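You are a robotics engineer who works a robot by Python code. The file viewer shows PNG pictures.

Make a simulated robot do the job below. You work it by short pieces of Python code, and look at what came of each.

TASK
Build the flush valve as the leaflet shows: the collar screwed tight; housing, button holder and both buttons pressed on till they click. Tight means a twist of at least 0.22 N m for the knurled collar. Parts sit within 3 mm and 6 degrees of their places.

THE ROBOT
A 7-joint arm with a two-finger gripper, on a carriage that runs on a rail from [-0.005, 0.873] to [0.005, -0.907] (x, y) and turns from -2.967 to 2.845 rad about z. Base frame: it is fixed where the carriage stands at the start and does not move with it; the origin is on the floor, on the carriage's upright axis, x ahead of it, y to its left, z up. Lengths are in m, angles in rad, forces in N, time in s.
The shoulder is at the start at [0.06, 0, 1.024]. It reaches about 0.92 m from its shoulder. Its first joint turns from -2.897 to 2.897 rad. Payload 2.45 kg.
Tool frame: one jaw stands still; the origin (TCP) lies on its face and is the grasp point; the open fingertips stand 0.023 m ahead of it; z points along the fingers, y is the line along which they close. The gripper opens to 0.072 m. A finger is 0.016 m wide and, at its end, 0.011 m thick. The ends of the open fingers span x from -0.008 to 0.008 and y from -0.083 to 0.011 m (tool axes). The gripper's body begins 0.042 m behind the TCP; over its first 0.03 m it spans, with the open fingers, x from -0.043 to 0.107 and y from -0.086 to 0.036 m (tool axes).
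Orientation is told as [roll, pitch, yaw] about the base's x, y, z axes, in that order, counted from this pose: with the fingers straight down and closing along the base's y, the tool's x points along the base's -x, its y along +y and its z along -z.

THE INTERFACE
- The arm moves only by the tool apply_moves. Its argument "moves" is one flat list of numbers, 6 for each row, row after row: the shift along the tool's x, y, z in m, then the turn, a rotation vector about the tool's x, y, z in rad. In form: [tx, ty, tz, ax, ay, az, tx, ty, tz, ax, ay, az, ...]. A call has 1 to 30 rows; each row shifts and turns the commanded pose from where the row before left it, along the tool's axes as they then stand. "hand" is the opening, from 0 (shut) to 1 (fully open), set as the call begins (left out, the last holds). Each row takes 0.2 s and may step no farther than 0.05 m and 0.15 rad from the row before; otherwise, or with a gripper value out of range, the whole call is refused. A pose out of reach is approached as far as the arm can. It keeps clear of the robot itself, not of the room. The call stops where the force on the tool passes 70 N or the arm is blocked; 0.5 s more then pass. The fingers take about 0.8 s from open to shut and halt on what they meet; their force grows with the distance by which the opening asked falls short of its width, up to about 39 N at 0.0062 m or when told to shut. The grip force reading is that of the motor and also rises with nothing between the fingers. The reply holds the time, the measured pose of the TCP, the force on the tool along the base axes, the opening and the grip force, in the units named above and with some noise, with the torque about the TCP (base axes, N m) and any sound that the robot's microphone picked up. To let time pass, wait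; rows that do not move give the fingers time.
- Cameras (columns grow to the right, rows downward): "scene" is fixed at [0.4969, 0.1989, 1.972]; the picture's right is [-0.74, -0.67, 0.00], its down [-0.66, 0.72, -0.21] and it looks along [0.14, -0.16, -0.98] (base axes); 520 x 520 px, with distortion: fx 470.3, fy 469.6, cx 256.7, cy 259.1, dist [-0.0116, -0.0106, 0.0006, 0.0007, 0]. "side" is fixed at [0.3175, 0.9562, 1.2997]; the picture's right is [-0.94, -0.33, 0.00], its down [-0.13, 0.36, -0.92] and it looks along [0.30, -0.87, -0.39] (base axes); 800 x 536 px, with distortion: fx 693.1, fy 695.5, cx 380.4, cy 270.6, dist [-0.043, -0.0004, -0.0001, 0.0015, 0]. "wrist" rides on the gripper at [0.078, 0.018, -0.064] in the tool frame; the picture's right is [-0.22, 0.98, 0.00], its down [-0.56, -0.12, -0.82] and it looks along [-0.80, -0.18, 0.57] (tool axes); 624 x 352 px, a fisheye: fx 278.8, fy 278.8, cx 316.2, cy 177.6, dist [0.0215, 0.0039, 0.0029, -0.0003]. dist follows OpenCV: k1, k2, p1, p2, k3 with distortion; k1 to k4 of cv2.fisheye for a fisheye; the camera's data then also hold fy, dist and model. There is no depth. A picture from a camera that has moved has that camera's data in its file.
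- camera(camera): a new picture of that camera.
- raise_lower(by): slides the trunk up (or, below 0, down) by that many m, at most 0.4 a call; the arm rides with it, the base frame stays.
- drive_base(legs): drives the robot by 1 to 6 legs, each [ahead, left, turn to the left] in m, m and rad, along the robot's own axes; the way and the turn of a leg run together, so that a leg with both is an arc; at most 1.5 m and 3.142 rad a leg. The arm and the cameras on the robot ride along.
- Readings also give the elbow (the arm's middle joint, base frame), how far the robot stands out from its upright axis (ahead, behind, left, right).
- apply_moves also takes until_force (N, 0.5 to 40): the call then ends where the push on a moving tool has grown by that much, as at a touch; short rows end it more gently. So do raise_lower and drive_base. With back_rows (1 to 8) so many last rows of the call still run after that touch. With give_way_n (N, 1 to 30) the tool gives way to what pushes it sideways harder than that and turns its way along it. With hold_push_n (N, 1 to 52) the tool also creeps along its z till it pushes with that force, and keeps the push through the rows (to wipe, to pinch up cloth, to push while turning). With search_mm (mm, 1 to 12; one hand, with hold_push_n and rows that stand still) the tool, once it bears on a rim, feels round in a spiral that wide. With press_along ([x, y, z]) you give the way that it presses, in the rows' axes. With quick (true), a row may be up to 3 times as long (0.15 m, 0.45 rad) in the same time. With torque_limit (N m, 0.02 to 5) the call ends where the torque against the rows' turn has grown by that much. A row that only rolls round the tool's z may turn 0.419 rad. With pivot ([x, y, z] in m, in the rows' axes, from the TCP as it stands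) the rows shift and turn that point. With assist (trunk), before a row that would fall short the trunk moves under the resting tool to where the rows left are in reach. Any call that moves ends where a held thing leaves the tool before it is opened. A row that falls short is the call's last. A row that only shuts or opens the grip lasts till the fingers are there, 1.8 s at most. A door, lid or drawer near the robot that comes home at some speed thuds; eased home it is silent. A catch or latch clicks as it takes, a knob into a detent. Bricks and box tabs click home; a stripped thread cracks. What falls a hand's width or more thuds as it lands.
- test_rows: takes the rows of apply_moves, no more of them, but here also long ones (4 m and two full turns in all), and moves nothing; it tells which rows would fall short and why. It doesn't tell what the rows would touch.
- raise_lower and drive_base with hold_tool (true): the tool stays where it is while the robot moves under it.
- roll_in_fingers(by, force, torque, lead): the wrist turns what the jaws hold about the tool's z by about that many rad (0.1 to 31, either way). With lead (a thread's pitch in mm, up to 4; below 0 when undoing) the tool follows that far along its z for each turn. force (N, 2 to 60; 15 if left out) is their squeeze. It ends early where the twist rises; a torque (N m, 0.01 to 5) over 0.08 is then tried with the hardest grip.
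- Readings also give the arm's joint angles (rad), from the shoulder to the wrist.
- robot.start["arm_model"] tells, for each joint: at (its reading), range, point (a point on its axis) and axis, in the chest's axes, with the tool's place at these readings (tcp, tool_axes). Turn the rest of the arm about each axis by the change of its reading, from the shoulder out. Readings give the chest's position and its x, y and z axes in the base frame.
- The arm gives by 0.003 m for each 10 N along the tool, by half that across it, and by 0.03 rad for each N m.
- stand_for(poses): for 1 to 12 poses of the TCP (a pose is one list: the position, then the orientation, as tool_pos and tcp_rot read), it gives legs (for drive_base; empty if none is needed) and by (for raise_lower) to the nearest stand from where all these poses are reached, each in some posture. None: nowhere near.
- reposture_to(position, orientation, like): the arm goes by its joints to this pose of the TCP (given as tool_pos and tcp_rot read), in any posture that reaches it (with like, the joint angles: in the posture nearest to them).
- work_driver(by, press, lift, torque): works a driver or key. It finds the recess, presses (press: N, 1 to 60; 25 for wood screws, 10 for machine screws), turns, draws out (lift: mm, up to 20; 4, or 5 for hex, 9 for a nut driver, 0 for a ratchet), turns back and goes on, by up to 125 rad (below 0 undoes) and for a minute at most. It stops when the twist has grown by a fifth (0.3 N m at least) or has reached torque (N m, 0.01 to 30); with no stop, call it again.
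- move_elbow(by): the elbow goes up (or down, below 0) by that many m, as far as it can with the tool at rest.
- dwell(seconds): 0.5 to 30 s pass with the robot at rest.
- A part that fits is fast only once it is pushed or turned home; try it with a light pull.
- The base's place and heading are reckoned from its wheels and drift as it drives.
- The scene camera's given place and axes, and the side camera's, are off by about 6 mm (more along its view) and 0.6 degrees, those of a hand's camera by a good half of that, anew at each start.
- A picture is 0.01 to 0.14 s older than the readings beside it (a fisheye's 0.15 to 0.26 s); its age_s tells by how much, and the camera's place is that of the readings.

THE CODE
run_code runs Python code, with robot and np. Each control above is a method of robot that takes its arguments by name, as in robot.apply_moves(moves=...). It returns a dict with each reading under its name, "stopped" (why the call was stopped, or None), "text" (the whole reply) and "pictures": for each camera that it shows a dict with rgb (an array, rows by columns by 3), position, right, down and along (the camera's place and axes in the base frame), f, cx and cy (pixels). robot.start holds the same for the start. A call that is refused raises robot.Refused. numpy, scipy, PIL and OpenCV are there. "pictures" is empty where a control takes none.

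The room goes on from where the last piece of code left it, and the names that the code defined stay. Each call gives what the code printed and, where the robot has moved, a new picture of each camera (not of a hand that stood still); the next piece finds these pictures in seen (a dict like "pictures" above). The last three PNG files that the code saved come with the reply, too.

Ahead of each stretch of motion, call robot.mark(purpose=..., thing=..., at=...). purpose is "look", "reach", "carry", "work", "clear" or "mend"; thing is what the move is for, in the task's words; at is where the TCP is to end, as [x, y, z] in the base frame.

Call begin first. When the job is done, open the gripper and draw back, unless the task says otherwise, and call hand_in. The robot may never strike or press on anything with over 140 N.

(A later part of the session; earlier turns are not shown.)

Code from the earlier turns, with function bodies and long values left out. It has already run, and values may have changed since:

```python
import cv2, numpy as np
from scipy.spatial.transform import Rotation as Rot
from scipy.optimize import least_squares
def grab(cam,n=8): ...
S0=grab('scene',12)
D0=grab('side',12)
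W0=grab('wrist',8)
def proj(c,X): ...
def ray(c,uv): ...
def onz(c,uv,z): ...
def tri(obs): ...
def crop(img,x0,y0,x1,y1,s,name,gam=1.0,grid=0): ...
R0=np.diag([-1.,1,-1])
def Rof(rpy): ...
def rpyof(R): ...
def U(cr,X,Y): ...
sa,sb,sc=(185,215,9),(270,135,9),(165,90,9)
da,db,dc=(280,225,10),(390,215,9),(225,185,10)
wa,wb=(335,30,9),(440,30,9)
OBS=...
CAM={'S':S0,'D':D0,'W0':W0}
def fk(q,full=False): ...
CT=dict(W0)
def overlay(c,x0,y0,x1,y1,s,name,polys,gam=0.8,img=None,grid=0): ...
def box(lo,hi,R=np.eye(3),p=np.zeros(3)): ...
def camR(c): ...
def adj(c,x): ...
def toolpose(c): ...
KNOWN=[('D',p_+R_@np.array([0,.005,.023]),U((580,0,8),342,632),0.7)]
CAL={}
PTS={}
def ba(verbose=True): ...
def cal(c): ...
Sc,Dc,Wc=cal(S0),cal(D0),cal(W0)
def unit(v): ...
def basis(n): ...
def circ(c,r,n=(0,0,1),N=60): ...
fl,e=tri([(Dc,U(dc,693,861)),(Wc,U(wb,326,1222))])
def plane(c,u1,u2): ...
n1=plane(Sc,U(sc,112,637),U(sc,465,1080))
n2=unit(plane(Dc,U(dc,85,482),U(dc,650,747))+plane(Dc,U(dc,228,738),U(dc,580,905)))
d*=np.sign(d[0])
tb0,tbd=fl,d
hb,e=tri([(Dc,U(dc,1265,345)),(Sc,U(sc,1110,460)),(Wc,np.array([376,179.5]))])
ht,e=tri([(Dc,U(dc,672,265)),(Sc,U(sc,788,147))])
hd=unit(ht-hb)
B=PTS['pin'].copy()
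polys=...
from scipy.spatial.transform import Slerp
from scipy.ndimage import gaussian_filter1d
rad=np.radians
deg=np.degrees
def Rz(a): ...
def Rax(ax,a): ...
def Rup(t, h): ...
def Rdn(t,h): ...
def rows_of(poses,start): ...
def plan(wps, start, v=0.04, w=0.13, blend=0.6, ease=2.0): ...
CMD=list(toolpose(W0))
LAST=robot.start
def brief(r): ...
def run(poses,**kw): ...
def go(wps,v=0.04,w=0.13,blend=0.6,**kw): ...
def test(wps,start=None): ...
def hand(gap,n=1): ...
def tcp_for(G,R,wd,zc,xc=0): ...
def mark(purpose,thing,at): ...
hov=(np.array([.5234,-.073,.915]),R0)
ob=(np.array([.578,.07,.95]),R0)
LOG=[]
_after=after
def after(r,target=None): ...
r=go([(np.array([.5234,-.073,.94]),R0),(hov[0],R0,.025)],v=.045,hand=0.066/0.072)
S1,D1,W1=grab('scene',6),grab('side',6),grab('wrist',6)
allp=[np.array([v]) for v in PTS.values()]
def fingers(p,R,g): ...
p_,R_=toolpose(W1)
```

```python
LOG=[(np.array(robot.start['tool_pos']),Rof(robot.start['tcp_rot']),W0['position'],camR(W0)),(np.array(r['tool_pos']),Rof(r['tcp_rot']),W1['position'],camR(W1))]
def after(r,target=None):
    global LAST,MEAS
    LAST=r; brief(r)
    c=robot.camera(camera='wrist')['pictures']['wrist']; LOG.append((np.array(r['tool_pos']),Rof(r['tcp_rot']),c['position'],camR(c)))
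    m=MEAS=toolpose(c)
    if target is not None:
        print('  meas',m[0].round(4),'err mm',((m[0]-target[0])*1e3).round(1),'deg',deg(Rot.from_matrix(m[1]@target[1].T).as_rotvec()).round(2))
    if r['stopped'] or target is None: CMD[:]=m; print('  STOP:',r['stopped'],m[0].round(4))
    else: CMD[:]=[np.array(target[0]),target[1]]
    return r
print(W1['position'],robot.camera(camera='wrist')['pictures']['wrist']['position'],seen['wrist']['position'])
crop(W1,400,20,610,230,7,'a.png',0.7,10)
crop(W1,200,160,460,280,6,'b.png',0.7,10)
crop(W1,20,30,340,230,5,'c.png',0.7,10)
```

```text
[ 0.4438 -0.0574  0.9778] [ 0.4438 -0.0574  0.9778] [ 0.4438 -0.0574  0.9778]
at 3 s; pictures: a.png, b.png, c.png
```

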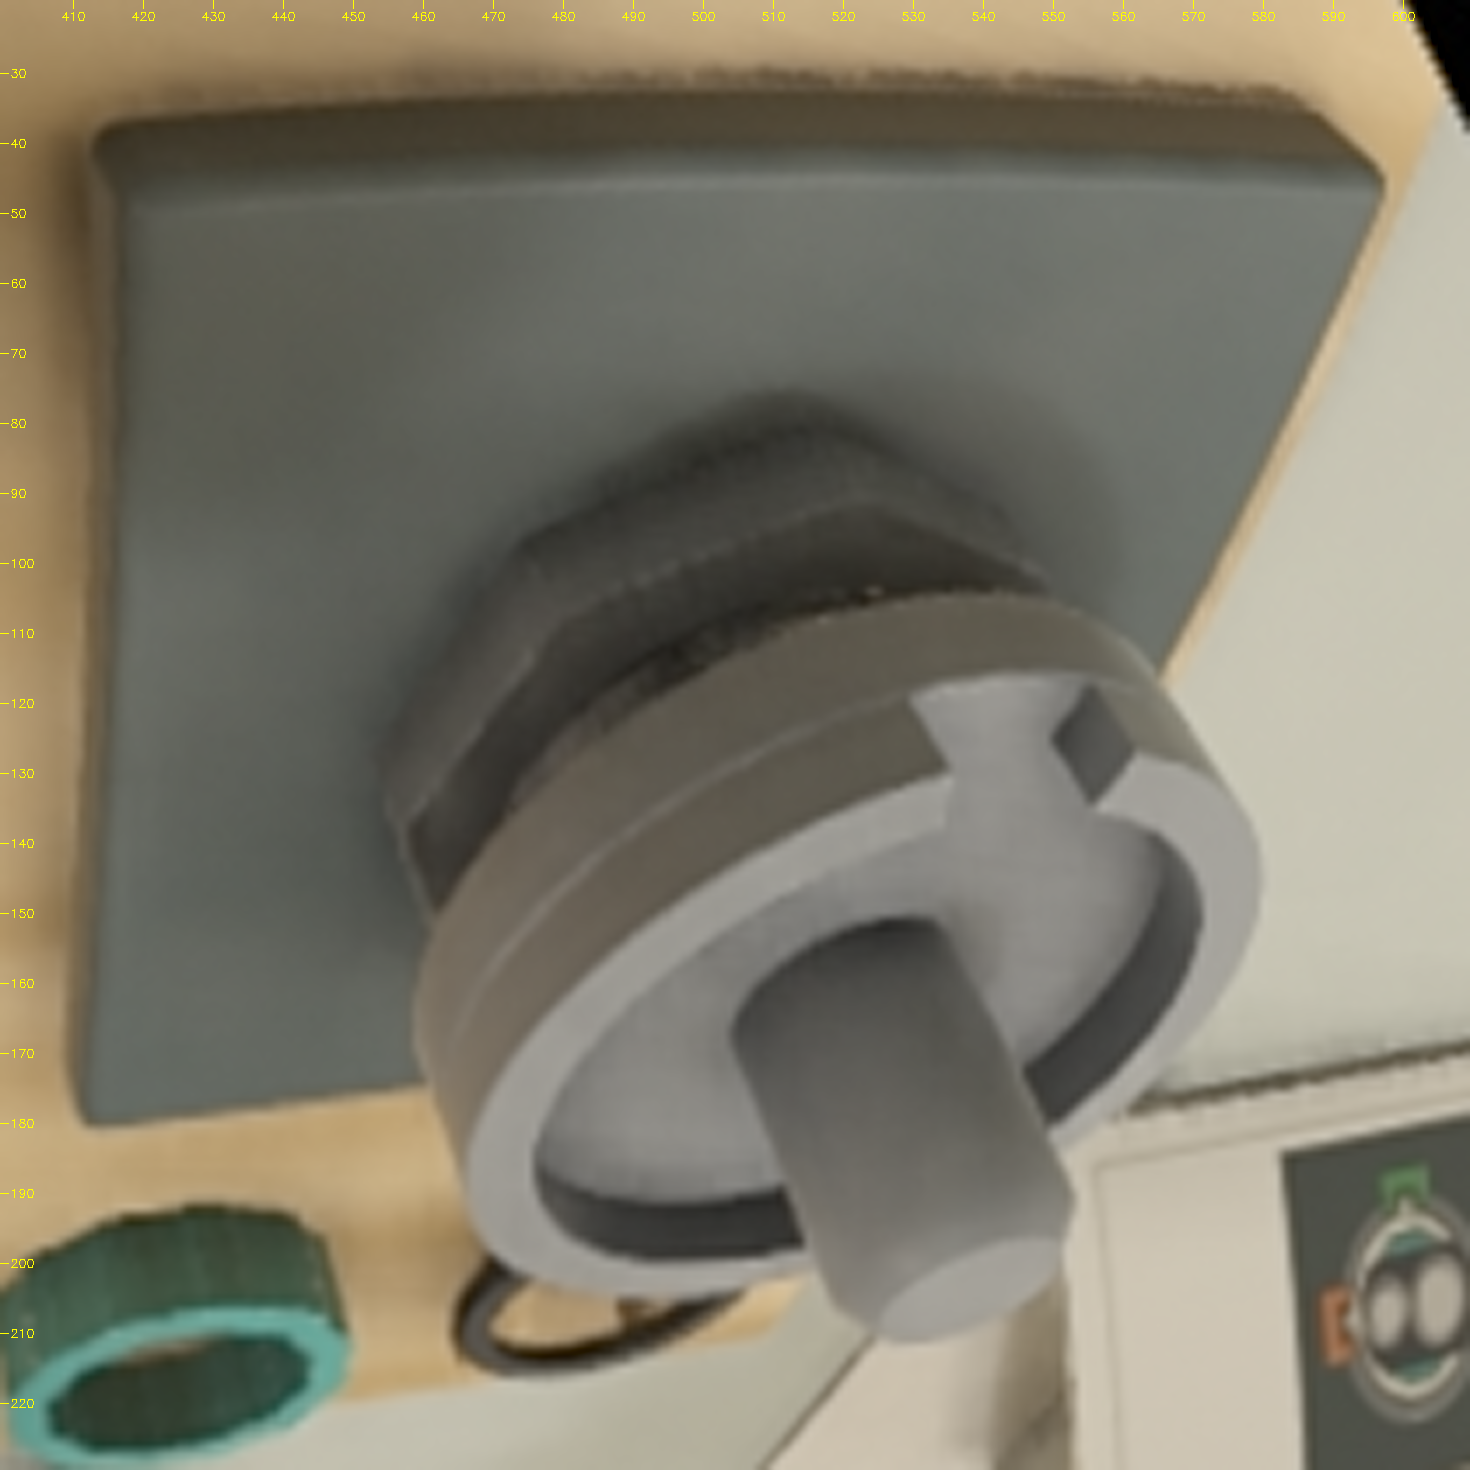

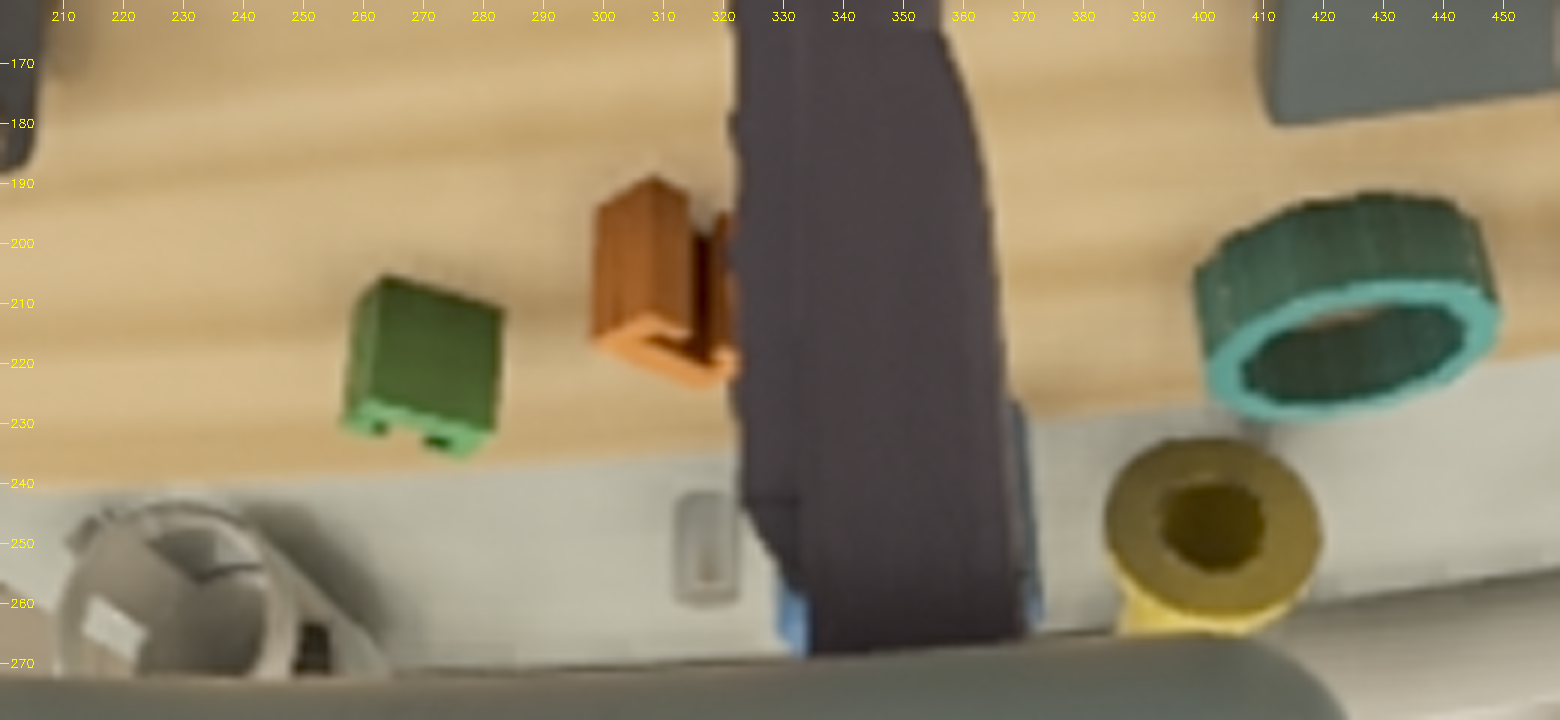

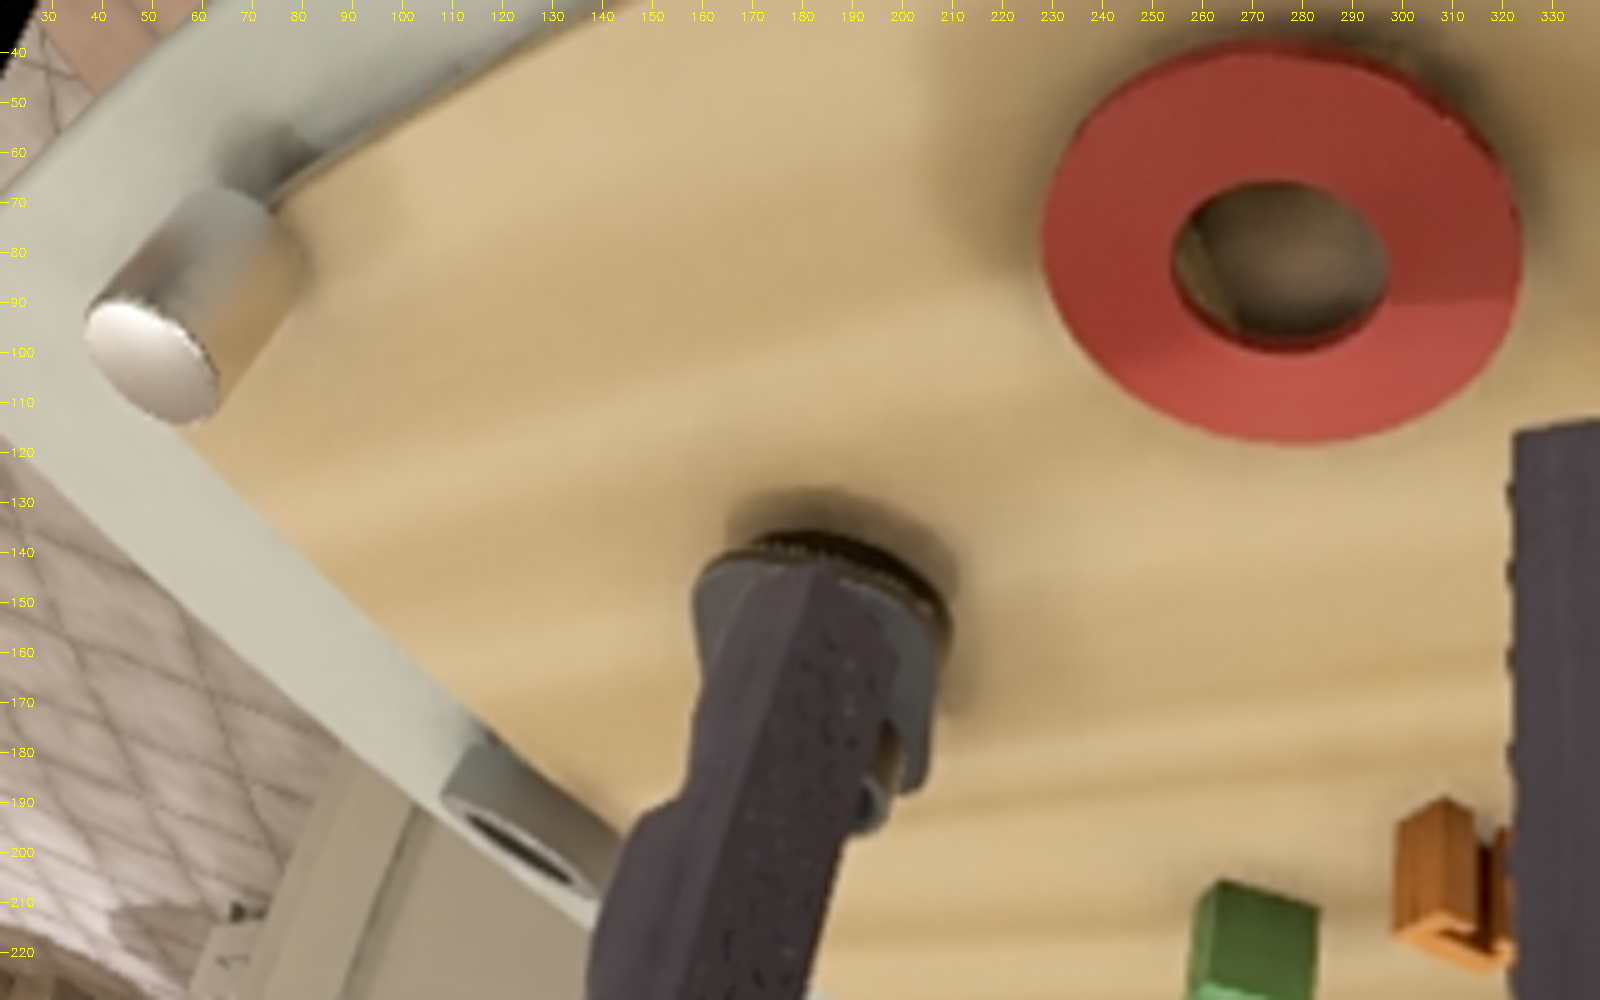

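```python
a1,b1,c1=(400,20,7),(200,160,6),(20,30,5)
CAM['W1']=W1
for k,u in dict(pin=U(a1,972,1290),collar=U(b1,1353,354),red=U(c1,1280,270),bigb=U(c1,153,364),green=U(b1,419,430),orange=U(b1,668,351),smallb=U(b1,707,595),Pfr=U(a1,84,1130),Pnl=U(a1,1390,183)).items(): OBS[k].append(('W1',u))
OBS['flange']=[('D',U(dc,693,861)),('W0',U(wb,326,1222)),('W1',U(b1,1213,528)),('S',U(sc,486,1110))]
OBS['grey']=[('S',U(sb,759,349)),('W1',U(c1,521,849))]
p_,R_=toolpose(W1)
KNOWN.append(('D',p_+R_@np.array([0,.008,.0226]),U((400,60,5.5),370,1078),0.5))
C=ba()
from scipy.ndimage import map_coordinates
def edges(c,X,T,half=3.0,pol=0,thr=3.0,chan=None):
    # X: 3D points, T: 3D tangents -> matched pixel, normal, strength
    img=c.get('f32',c['rgb'].astype(np.float32)); uv=proj(c,X); t=proj(c,X+T*1e-4)-uv; t/=np.linalg.norm(t,axis=1,keepdims=True); n=np.c_[t[:,1],-t[:,0]]
    s=np.arange(-half-.5,half+.51,.1); P_=uv[:,None]+s[None,:,None]*n[:,None]
    V=np.stack([map_coordinates(img[...,k],[P_[...,1],P_[...,0]],order=3,mode='nearest') for k in range(3)],-1)
    G=V[:,10:]-V[:,:-10]; g=np.linalg.norm(G,axis=2) if chan is None else np.abs(G@np.array(chan)); i=g.argmax(1); st=g.max(1)
    ok=(i>0)&(i<g.shape[1]-1)&(st>thr)&(uv[:,0]>1)&(uv[:,1]>1)&(uv[:,0]<img.shape[1]-2)&(uv[:,1]<img.shape[0]-2)
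    return uv+s[5:-5][i][:,None]*n,n,ok
def arc(c,r,n=(0,0,1),a0=0,a1=360,N=40,ref=None):
    a,b,n=basis(n)
    if ref is not None: a=unit(np.array(ref)-n*(n@np.array(ref))); b=np.cross(n,a)
    t=rad(np.linspace(a0,a1,N)); return np.array(c)+r*(np.outer(np.cos(t),a)+np.outer(np.sin(t),b)),np.outer(-np.sin(t),a)+np.outer(np.cos(t),b)
def seg(A,B,N=15):
    A=np.array(A);B=np.array(B); return A+np.linspace(0,1,N)[:,None]*(B-A),np.tile(unit(B-A),(N,1))
def sil(c,p,d,r,s0,s1,side,N=15):
    d=unit(d); v=c['position']-p; v=v-d*(v@d); L=np.linalg.norm(v); v/=L; w=np.cross(d,v); k=r/L; o=r*(k*v+side*np.sqrt(1-k*k)*w); return seg(p+o+d*s0,p+o+d*s1,N)
def fit(model,x0,prior,halves=(3,1.5,1),thr=3.0):
    x0=np.array(x0,float); x=x0.copy(); prior=np.array(prior,float)
    for h in halves:
        M=[edges(c,X,T,h,thr=thr) for c,(X,T) in model(x)]
        def res(x): return np.concatenate([(((proj(c,X)-u)*n).sum(1))[ok]/.3 for (c,(X,T)),(u,n,ok) in zip(model(x),M)]+[(x-x0)/prior])
        s=least_squares(res,x,x_scale=prior,loss='cauchy',f_scale=2.0 if h>1.4 else 1.0); x=s.x
    sd=np.sqrt(np.diag(np.linalg.pinv(s.jac.T@s.jac))); print('fit',x.round(4),'sd',sd.round(4),'med px',(np.median(np.abs(s.fun))*.3).round(2),'n',[int(m[2].sum()) for m in M]); return x
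def show(model,x,c,name,s=None,m=15,gam=.7):
    L=[X for cc,(X,T) in model(x) if cc is c]; uv=proj(c,np.concatenate(L)); H_,W_=c['rgb'].shape[:2]
    x0,y0=np.maximum(uv.min(0)-m,0).astype(int); x1,y1=np.minimum(uv.max(0)+m,[W_,H_]).astype(int); s=s or min(12,int(1000/max(x1-x0,y1-y0)))
    print(name,(int(x0),int(y0),s)); return overlay(c,x0,y0,x1,y1,s,name,L,gam)
Sc,Dc,Wc,W1c=cal(S0),cal(D0),cal(W0),cal(W1)
def mred(x): return [(W1c,arc(x[:3],x[3],a0=-70,a1=70)),(W1c,arc(x[:3]-[0,0,x[5]],x[3],a0=120,a1=240)),(W1c,arc(x[:3],x[4],a0=100,a1=260)),(Sc,arc(x[:3],x[3])),(Sc,arc(x[:3],x[4])),(Dc,arc(x[:3],x[3],a0=200,a1=360)),(Dc,arc(x[:3],x[4]))]
xr=fit(mred,np.r_[PTS['red'],.0275,.0125,.004],[.003]*3+[.001,.001,.001]); show(mred,xr,W1c,'a.png')
def mbase(x):
    c=lambda z:[x[0],x[1],z]
    return [(W1c,arc(c(x[2]),x[3],a0=200,a1=350)),(W1c,arc(c(x[2]),x[3],a0=80,a1=160)),(W1c,arc(c(x[2]),x[4],a0=290,a1=380)),(W1c,arc(c(x[2]),x[4],a0=90,a1=150)),(W1c,arc(c(x[5]),x[4],a0=330,a1=380)),(W1c,arc(c(x[5]),x[6],a0=150,a1=300)),
      (W1c,sil(W1c,np.array(c(x[5])),[0,0,1],x[6],.003,.028,1)),(W1c,sil(W1c,np.array(c(x[5])),[0,0,1],x[6],.003,.028,-1)),
      (Sc,arc(c(x[2]),x[3],a0=-160,a1=160)),(Sc,arc(c(x[2]),x[4],a0=-160,a1=160)),(Dc,arc(c(x[2]),x[3],a0=20,a1=160)),(Dc,sil(Dc,np.array(c(x[5])),[0,0,1],x[6],.003,.028,1)),(Dc,sil(Dc,np.array(c(x[5])),[0,0,1],x[6],.003,.028,-1)),
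      (Wc,arc(c(x[2]),x[3],a0=200,a1=350))]
pz=PTS['pin'][2]
xb=fit(mbase,np.r_[PTS['pin'][:2],pz-.026,.041,.034,pz-.034,.0115],[.003]*7); show(mbase,xb,W1c,'b.png'); show(mbase,xb,Dc,'c.png')
```

```text
Bnl [0.4704 0.1244 0.8305] [0.9 1.  0.9] {'S': (-0.2, -0.1), 'D': (-0.1, -0.2), 'W0': (0.1, -0.5)}
Bfl [0.7692 0.1255 0.8305] [1.4 1.2 0.9] {'S': (-0.1, -0.2), 'W0': (0.1, -0.3)}
Bnr [ 0.4734 -0.3141  0.8305] [0.9 0.8 0.9] {'S': (0.2, 0.2), 'W0': (0.0, 0.2)}
Bfr [ 0.7703 -0.313   0.8305] [1.3 1.1 0.9] {'S': (-0.2, 0.1), 'D': (-0.1, -0.3), 'W0': (-0.2, -0.3)}
Pnl [0.5167 0.1042 0.8444] [0.8 0.9 0.8] {'S': (-0.1, 0.0), 'D': (-0.3, -0.1), 'W0': (0.4, -0.1), 'W1': (-0.2, -0.2)}
Pfl [0.6436 0.1037 0.8443] [1.  1.1 0.8] {'S': (0.1, 0.1), 'D': (-0.1, -0.0)}
Pnr [ 0.5169 -0.0241  0.8443] [0.8 0.8 0.8] {'S': (0.0, -0.0), 'D': (0.1, -0.1), 'W0': (0.1, 0.2)}
Pfr [ 0.6441 -0.0231  0.8443] [1.  0.7 0.8] {'S': (0.1, 0.2), 'W0': (-0.5, 0.1), 'W1': (0.1, 0.0)}
pin [0.5804 0.0406 0.9122] [0.8 0.7 0.7] {'S': (-0.1, 0.1), 'D': (0.2, 0.1), 'W0': (-0.1, 0.1), 'W1': (-0.0, 0.0)}
red [ 0.5263 -0.1045  0.8437] [0.7 0.5 0.9] {'S': (-0.1, -0.0), 'D': (-0.2, 0.1), 'W0': (0.4, 0.3), 'W1': (-0.2, -0.1)}
blue [ 0.7667 -0.092   0.8758] [1.1 1.  1. ] {'S': (0.1, 0.2), 'D': (-0.1, -0.0), 'W0': (-0.1, 0.1)}
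collar [ 0.7148 -0.004   0.8489] [1.  0.8 0.9] {'S': (0.1, 0.2), 'D': (0.2, 0.4), 'W0': (-0.4, 0.4), 'W1': (0.1, 0.2)}
oring [0.7147 0.0705 0.8412] [1.1 1.  1.1] {'S': (0.2, 0.0), 'D': (-0.0, 0.1), 'W0': (0.1, 0.2)}
bigb [ 0.476  -0.2601  0.8563] [0.6 0.7 0.7] {'S': (-0.2, 0.0), 'D': (-0.6, 0.1), 'W0': (-0.0, 0.0), 'W1': (-0.3, -0.1)}
smallb [ 0.829  -0.1471  0.8431] [1.3 1.  1. ] {'S': (-0.4, -0.3), 'D': (0.3, -0.1), 'W0': (0.0, -0.3), 'W1': (0.0, -0.0)}
Tnr [ 0.4444 -0.3933  0.8183] [1.  1.7 1.4] {'S': (-0.0, -0.0), 'D': (0.0, -0.0)}
hbig [ 0.5913 -0.2129  0.8594] [0.8 0.8 0.9] {'S': (0.2, -0.5), 'D': (0.1, 0.2), 'W0': (0.3, 0.0)}
hsmall [ 0.5669 -0.1963  0.8589] [0.8 0.8 0.9] {'S': (0.0, -0.0), 'D': (0.1, 0.1), 'W0': (0.0, 0.1)}
orange [ 0.6701 -0.1179  0.8559] [0.9 0.7 0.8] {'S': (0.3, -0.5), 'D': (0.2, 0.1), 'W0': (-0.2, -0.1), 'W1': (0.3, 0.1)}
green [ 0.691  -0.1682  0.8567] [1.  0.8 0.9] {'S': (0.2, 0.3), 'D': (-0.0, 0.2), 'W0': (-0.4, -0.0), 'W1': (0.1, 0.2)}
flange [ 0.8108 -0.0243  0.8441] [1.2 1.  1. ] {'D': (-0.1, -0.1), 'W0': (0.0, -0.1), 'W1': (-0.0, -0.1), 'S': (0.0, 0.0)}
grey [ 0.6263 -0.3353  0.8382] [1.1 1.4 1.1] {'S': (-0.2, -0.0), 'W1': (-0.1, -0.0)}
cal [ 0.0033 -0.0016  0.0064  0.0069  0.007   0.006  -0.0021  0.0011  0.0017 -0.0006  0.0047  0.0066 -0.0036 -0.0045 -0.0003 -0.0028 -0.0064 -0.0037  0.0074  0.0222 -0.0308] sd [0.004  0.004  0.0027 0.0035 0.0035 0.0023 0.0029 0.002  0.0029 0.0017 0.0025 0.0019 0.0003 0.0005 0.0006 0.0018 0.0019 0.0017 0.0002 0.0005 0.0006] cost 33.1222561719004
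W0 [-0.      0.0002  0.     -0.0002 -0.0006  0.0005]
W1 [-0.     -0.0001 -0.0003 -0.0001 -0.     -0.0007]
[array([ 0.6, -1. ]), array([ 1. , -0.2])]
[array([-0.4, -0.2]), array([ 0.2, -0.7]), array([0.5, 0.2]), array([-0.6,  0.4]), array([ 0.9, -0.4]), array([0.3, 0.2])]
fit [ 0.5264 -0.1044  0.8439  0.0278  0.0122  0.0035] sd [0.0001 0.0001 0.0001 0.0001 0.0001 0.0003] med px 0.17 n [40, 39, 40, 40, 40, 40, 40]
a.png (213, 22, 8)
fit [0.5806 0.0402 0.8894 0.0408 0.0341 0.8777 0.0118] sd [0.0001 0.0001 0.     0.     0.     0.0001 0.0001] med px 0.19 n [38, 39, 38, 40, 33, 21, 15, 15, 40, 39, 39, 14, 15, 39]
b.png (450, 113, 6)
c.png (371, 251, 12)
at 3 s; pictures: a.png, b.png, c.png
```

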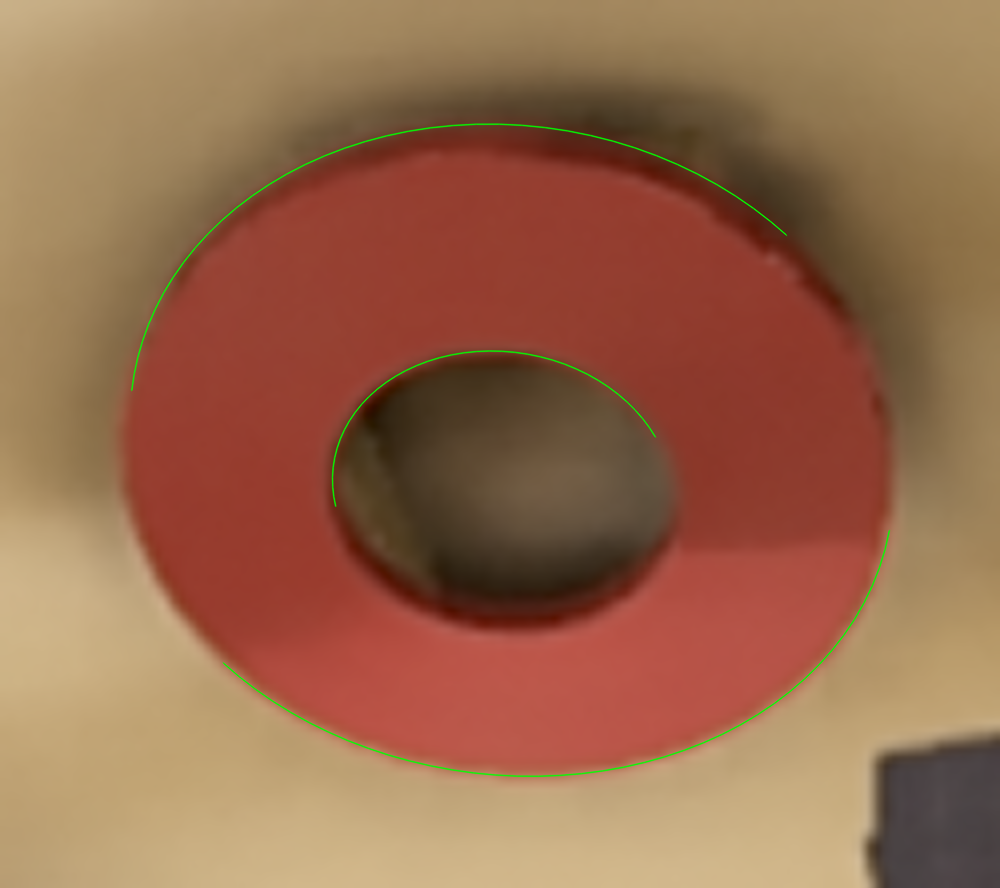

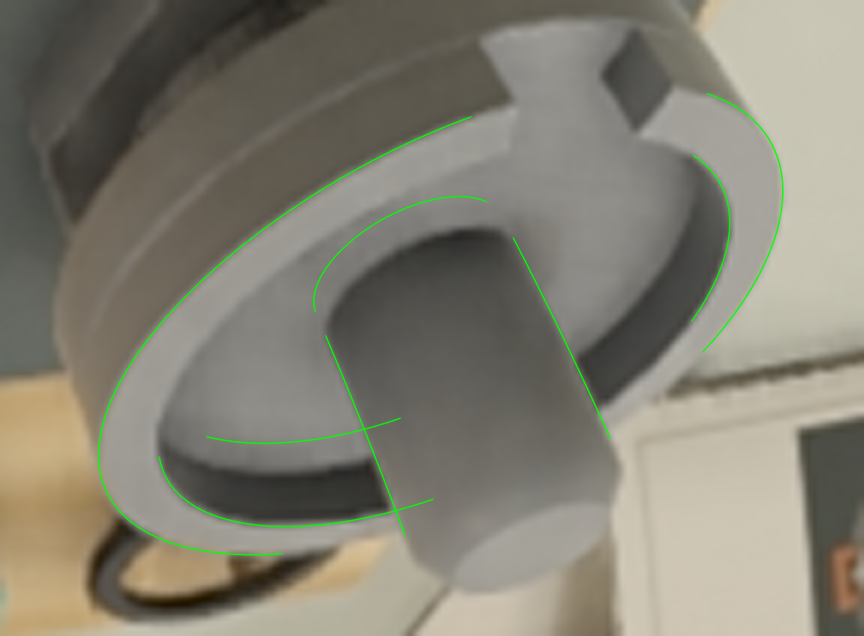

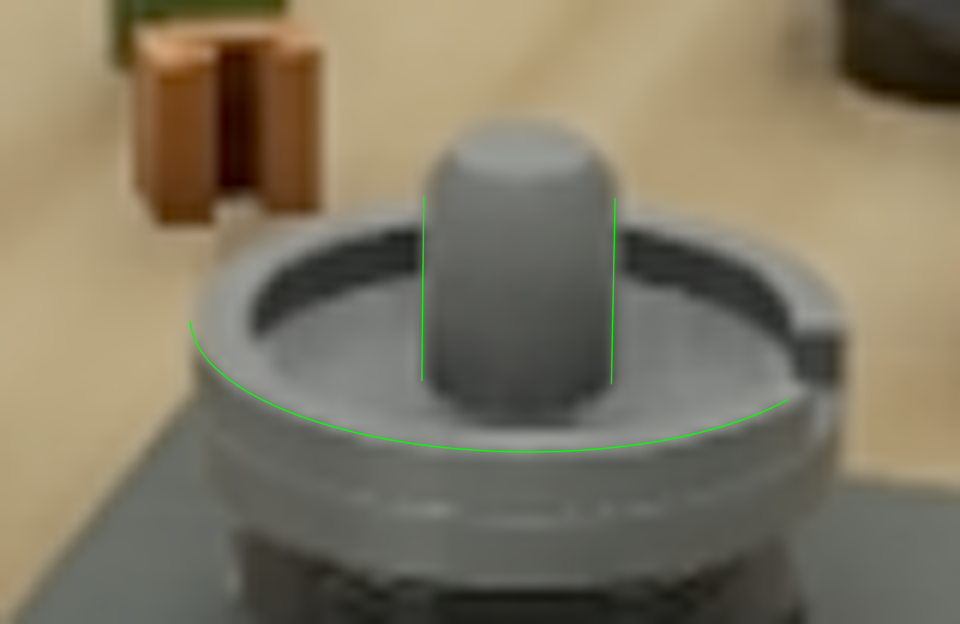

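```python
xb=fit(mbase,np.r_[xb[:5],.882,.0115],[.003]*7)
CMD[0]=toolpose(W1)[0]
pg=np.array([.5264,-.1044+.0278+.0015,.861])
mark('reach','red seal',pg)
go([(pg,R0)],v=.02)
W2=grab('wrist',4); W2c=cal(W2)
overlay(W2c,120,30,420,280,4,'a.png',[circ(xr[:3],xr[3]),circ(xr[:3],xr[4])])
```

```text
fit [0.5806 0.0402 0.8894 0.0408 0.0341 0.8818 0.0119] sd [0.0001 0.0001 0.     0.     0.     0.0001 0.    ] med px 0.15 n [38, 38, 38, 40, 35, 40, 14, 15, 40, 39, 39, 15, 15, 39]
time_s: 4.4 | tool_pos: [0.5282, -0.074, 0.8619] | tcp_rot: [0.001, -0.002, 0.0] | wrist_force: [-0.1, -0.3, 0.7] | moment: [-0.01, 0.02, -0.03] | finger_gap: 0.066 | grasp_force: 0.0 | joint angles: [0.347, 0.71, 0.255, 1.963, -0.494, 0.592, 0.0] | joints allow a turn about the tool's z of: [5.411, -3.491] | chest position: [0.0001, 0.0006, 1.0244]
  meas [ 0.5282 -0.0742  0.861 ] err mm [1.8 0.9 0. ] deg [-0.04 -0.07  0.02]
at 4 s; pictures: scene, wrist, side, a.png
```

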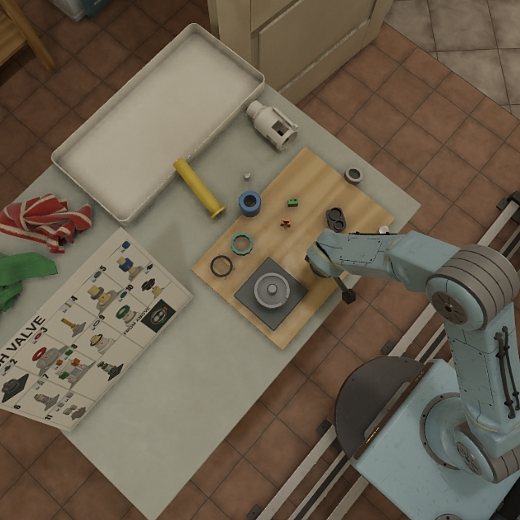

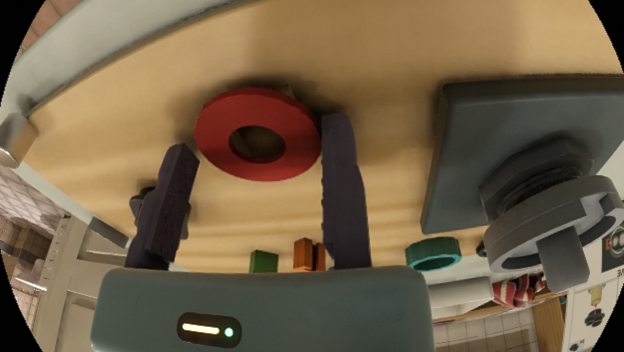

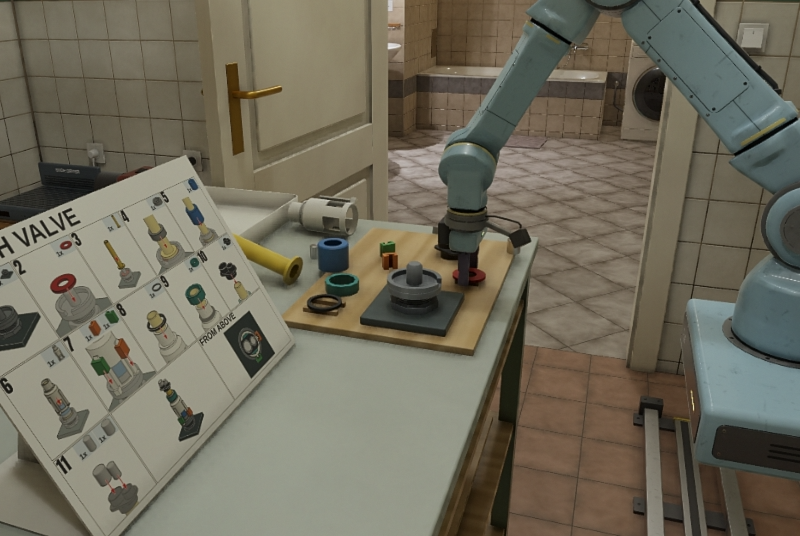

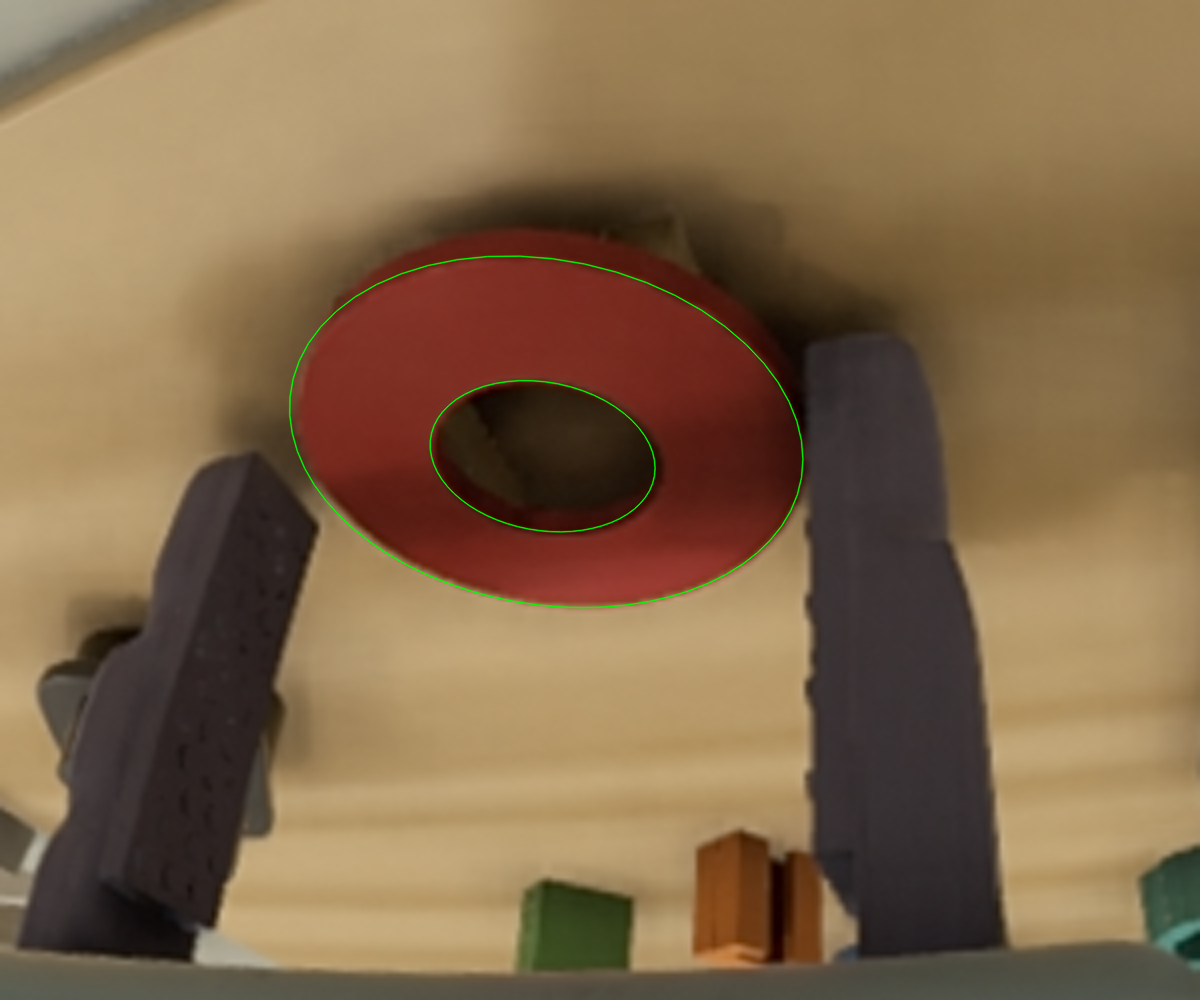

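```python
CMD[0]=CMD[0]+[.0015,.0009,.0005]
run([(CMD[0]+[-.001,-.0008,0],R0),(CMD[0]+[-.001,-.0008,0],R0)],hand=.052/.072)
W3=grab('wrist',4)
def intool(c):
    d=adj(CT,CAL['W']); d['rgb']=c['rgb']; d['f32']=c.get('f32',c['rgb'].astype(np.float32)); return d
T3=intool(W3)
def mred2(x): return [(T3,arc(x[:3],.0278,(0,0,-1),a0=-50,a1=50)),(T3,arc(x[:3]+[0,0,.0035],.0278,(0,0,-1),a0=130,a1=230)),(T3,arc(x[:3],.0122,(0,0,-1)))]
xs=fit(mred2,[0.0005,-.0275,.0175],[.003]*3,halves=(5,2,1)); show(mred2,xs,T3,'a.png')
```

```text
time_s: 5.1 | tool_pos: [0.5266, -0.0757, 0.8603] | tcp_rot: [0.001, -0.002, 0.0] | wrist_force: [-0.5, 1.3, 0.1] | moment: [0.01, 0.0, 0.02] | finger_gap: 0.0553 | grasp_force: 18.5 | joint angles: [0.349, 0.709, 0.255, 1.965, -0.494, 0.588, 0.0] | joints allow a turn about the tool's z of: [5.411, -3.491] | chest position: [0.0001, 0.0006, 1.0244]
  meas [ 0.5267 -0.0752  0.8616] err mm [-0.2 -0.2  0.1] deg [ 0.03  0.01 -0.11]
fit [ 0.0018 -0.0283  0.0155] sd [0.0001 0.0001 0.0001] med px 0.33 n [26, 37, 34]
a.png (182, 74, 6)
at 5 s; pictures: scene, wrist, side, a.png
```

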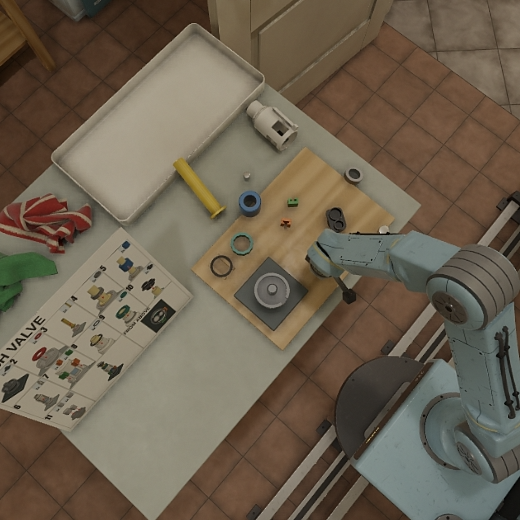

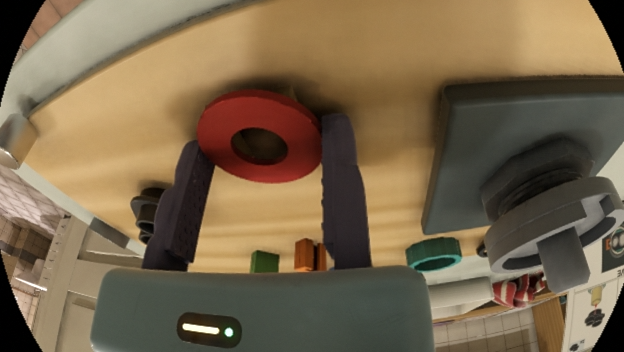

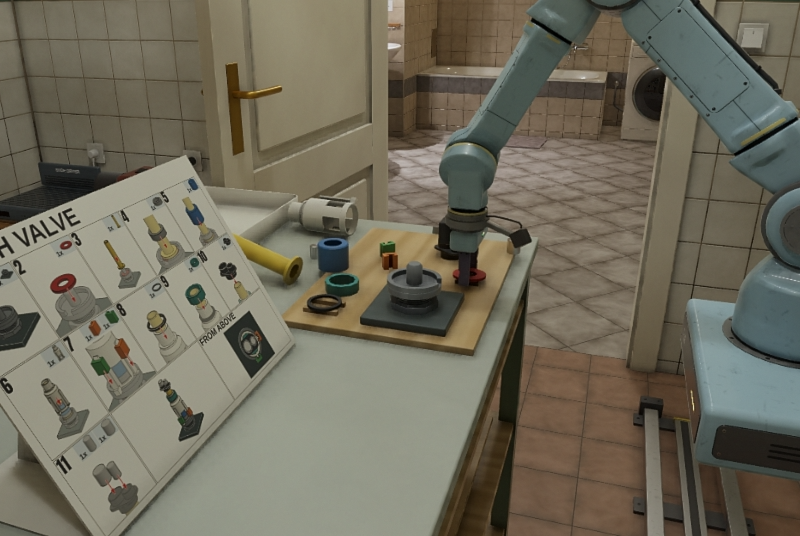

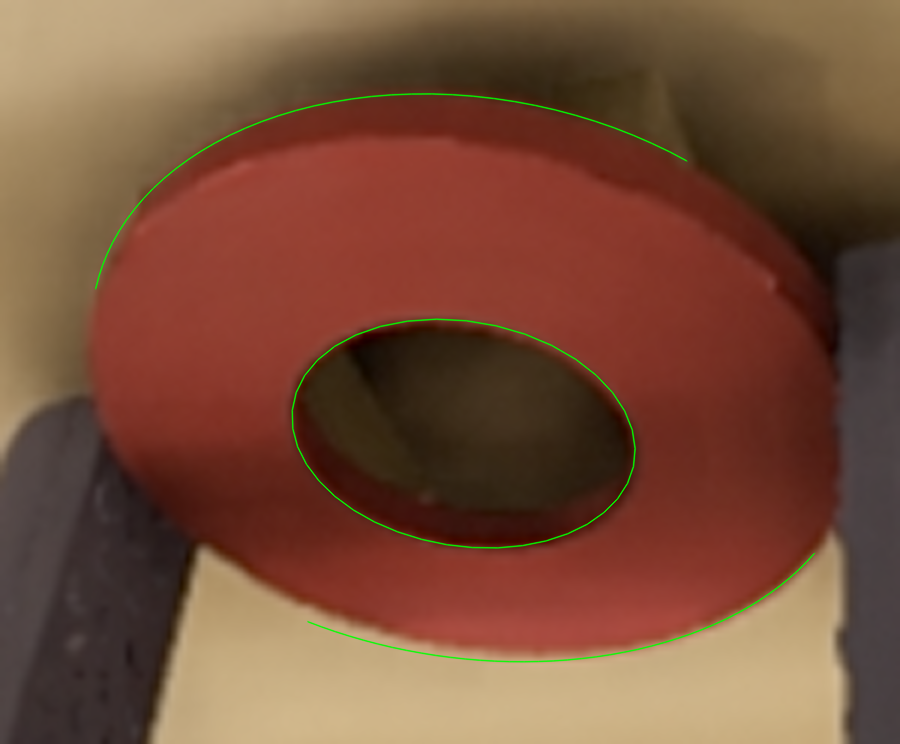

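```python
B=np.array([.5806,.0402,0]); 
pt_=np.array([B[0]+.0004,B[1]+.0276,.940])
mark('carry','red seal',[pt_[0],pt_[1],.913])
p=CMD[0]
go([(p+[0,0,.03],R0,.025),(np.array([p[0]+.01,p[1]+.03,.955]),R0),(pt_+[0,0,.017],R0),(pt_,R0,.015)])
W4,D4,S4=grab('wrist',4),grab('side',4),grab('scene',4)
T4=intool(W4); W4c=cal(W4)
def mred2(x): return [(T4,arc(x[:3],x[3],(0,0,-1),a0=-50,a1=50)),(T4,arc(x[:3],x[3],(0,0,-1),a0=130,a1=260)),(T4,arc(x[:3]+[0,0,.004],x[3],(0,0,-1),a0=110,a1=230)),(T4,arc(x[:3],x[4],(0,0,-1)))]
xs=fit(mred2,[0.0005,-.0275,.0175,.0275,.0123],[.003]*3+[.00002,.001],halves=(3,2,1))
def mb2(x):
    c=lambda z:[x[0],x[1],z]
    return [(W4c,arc(c(x[2]),.0408,a0=200,a1=290)),(W4c,arc(c(x[2]),.0408,a0=100,a1=160)),(W4c,arc(c(x[2]),.0341,a0=200,a1=290)),(W4c,arc(c(x[2]),.0341,a0=100,a1=160))]
xb2=fit(mb2,xb[:3],[.003]*3)
p_,R_=toolpose(W4); print('seal',p_+R_@xs[:3])
overlay(W4c,120,0,420,250,4,'a.png',[X for c,(X,T) in mb2(xb2)]+[X@R_.T+p_ for c,(X,T) in mred2(xs)]+[circ([B[0],B[1],.9122],.009)])
overlay(cal(D4),360,190,480,320,8,'b.png',fingers(p_,R_,.0553))
```

```text
time_s: 7.4 | tool_pos: [0.5813, 0.0678, 0.9392] | tcp_rot: [0.001, -0.002, 0.0] | wrist_force: [-0.7, 0.6, -0.1] | moment: [-0.02, -0.01, -0.02] | finger_gap: 0.0548 | grasp_force: 18.8 | joint angles: [0.077, 0.658, 0.298, 1.731, -0.499, 0.922, 0.101] | joints allow a turn about the tool's z of: [5.061, -3.491] | chest position: [0.0001, 0.0006, 1.0244]
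  meas [0.582  0.0677 0.9406] err mm [ 1.  -0.1  0.6] deg [ 0.04  0.02 -0.16]
fit [ 0.002  -0.028   0.0151  0.0275  0.0121] sd [0.0001 0.0001 0.0001 0.     0.0001] med px 0.36 n [28, 28, 38, 36]
fit [0.5813 0.0408 0.8893] sd [0.     0.0001 0.0002] med px 0.1 n [32, 36, 28, 40]
seal [0.57990737 0.03971216 0.92543921]
at 7 s; pictures: scene, wrist, side, a.png, b.png
```

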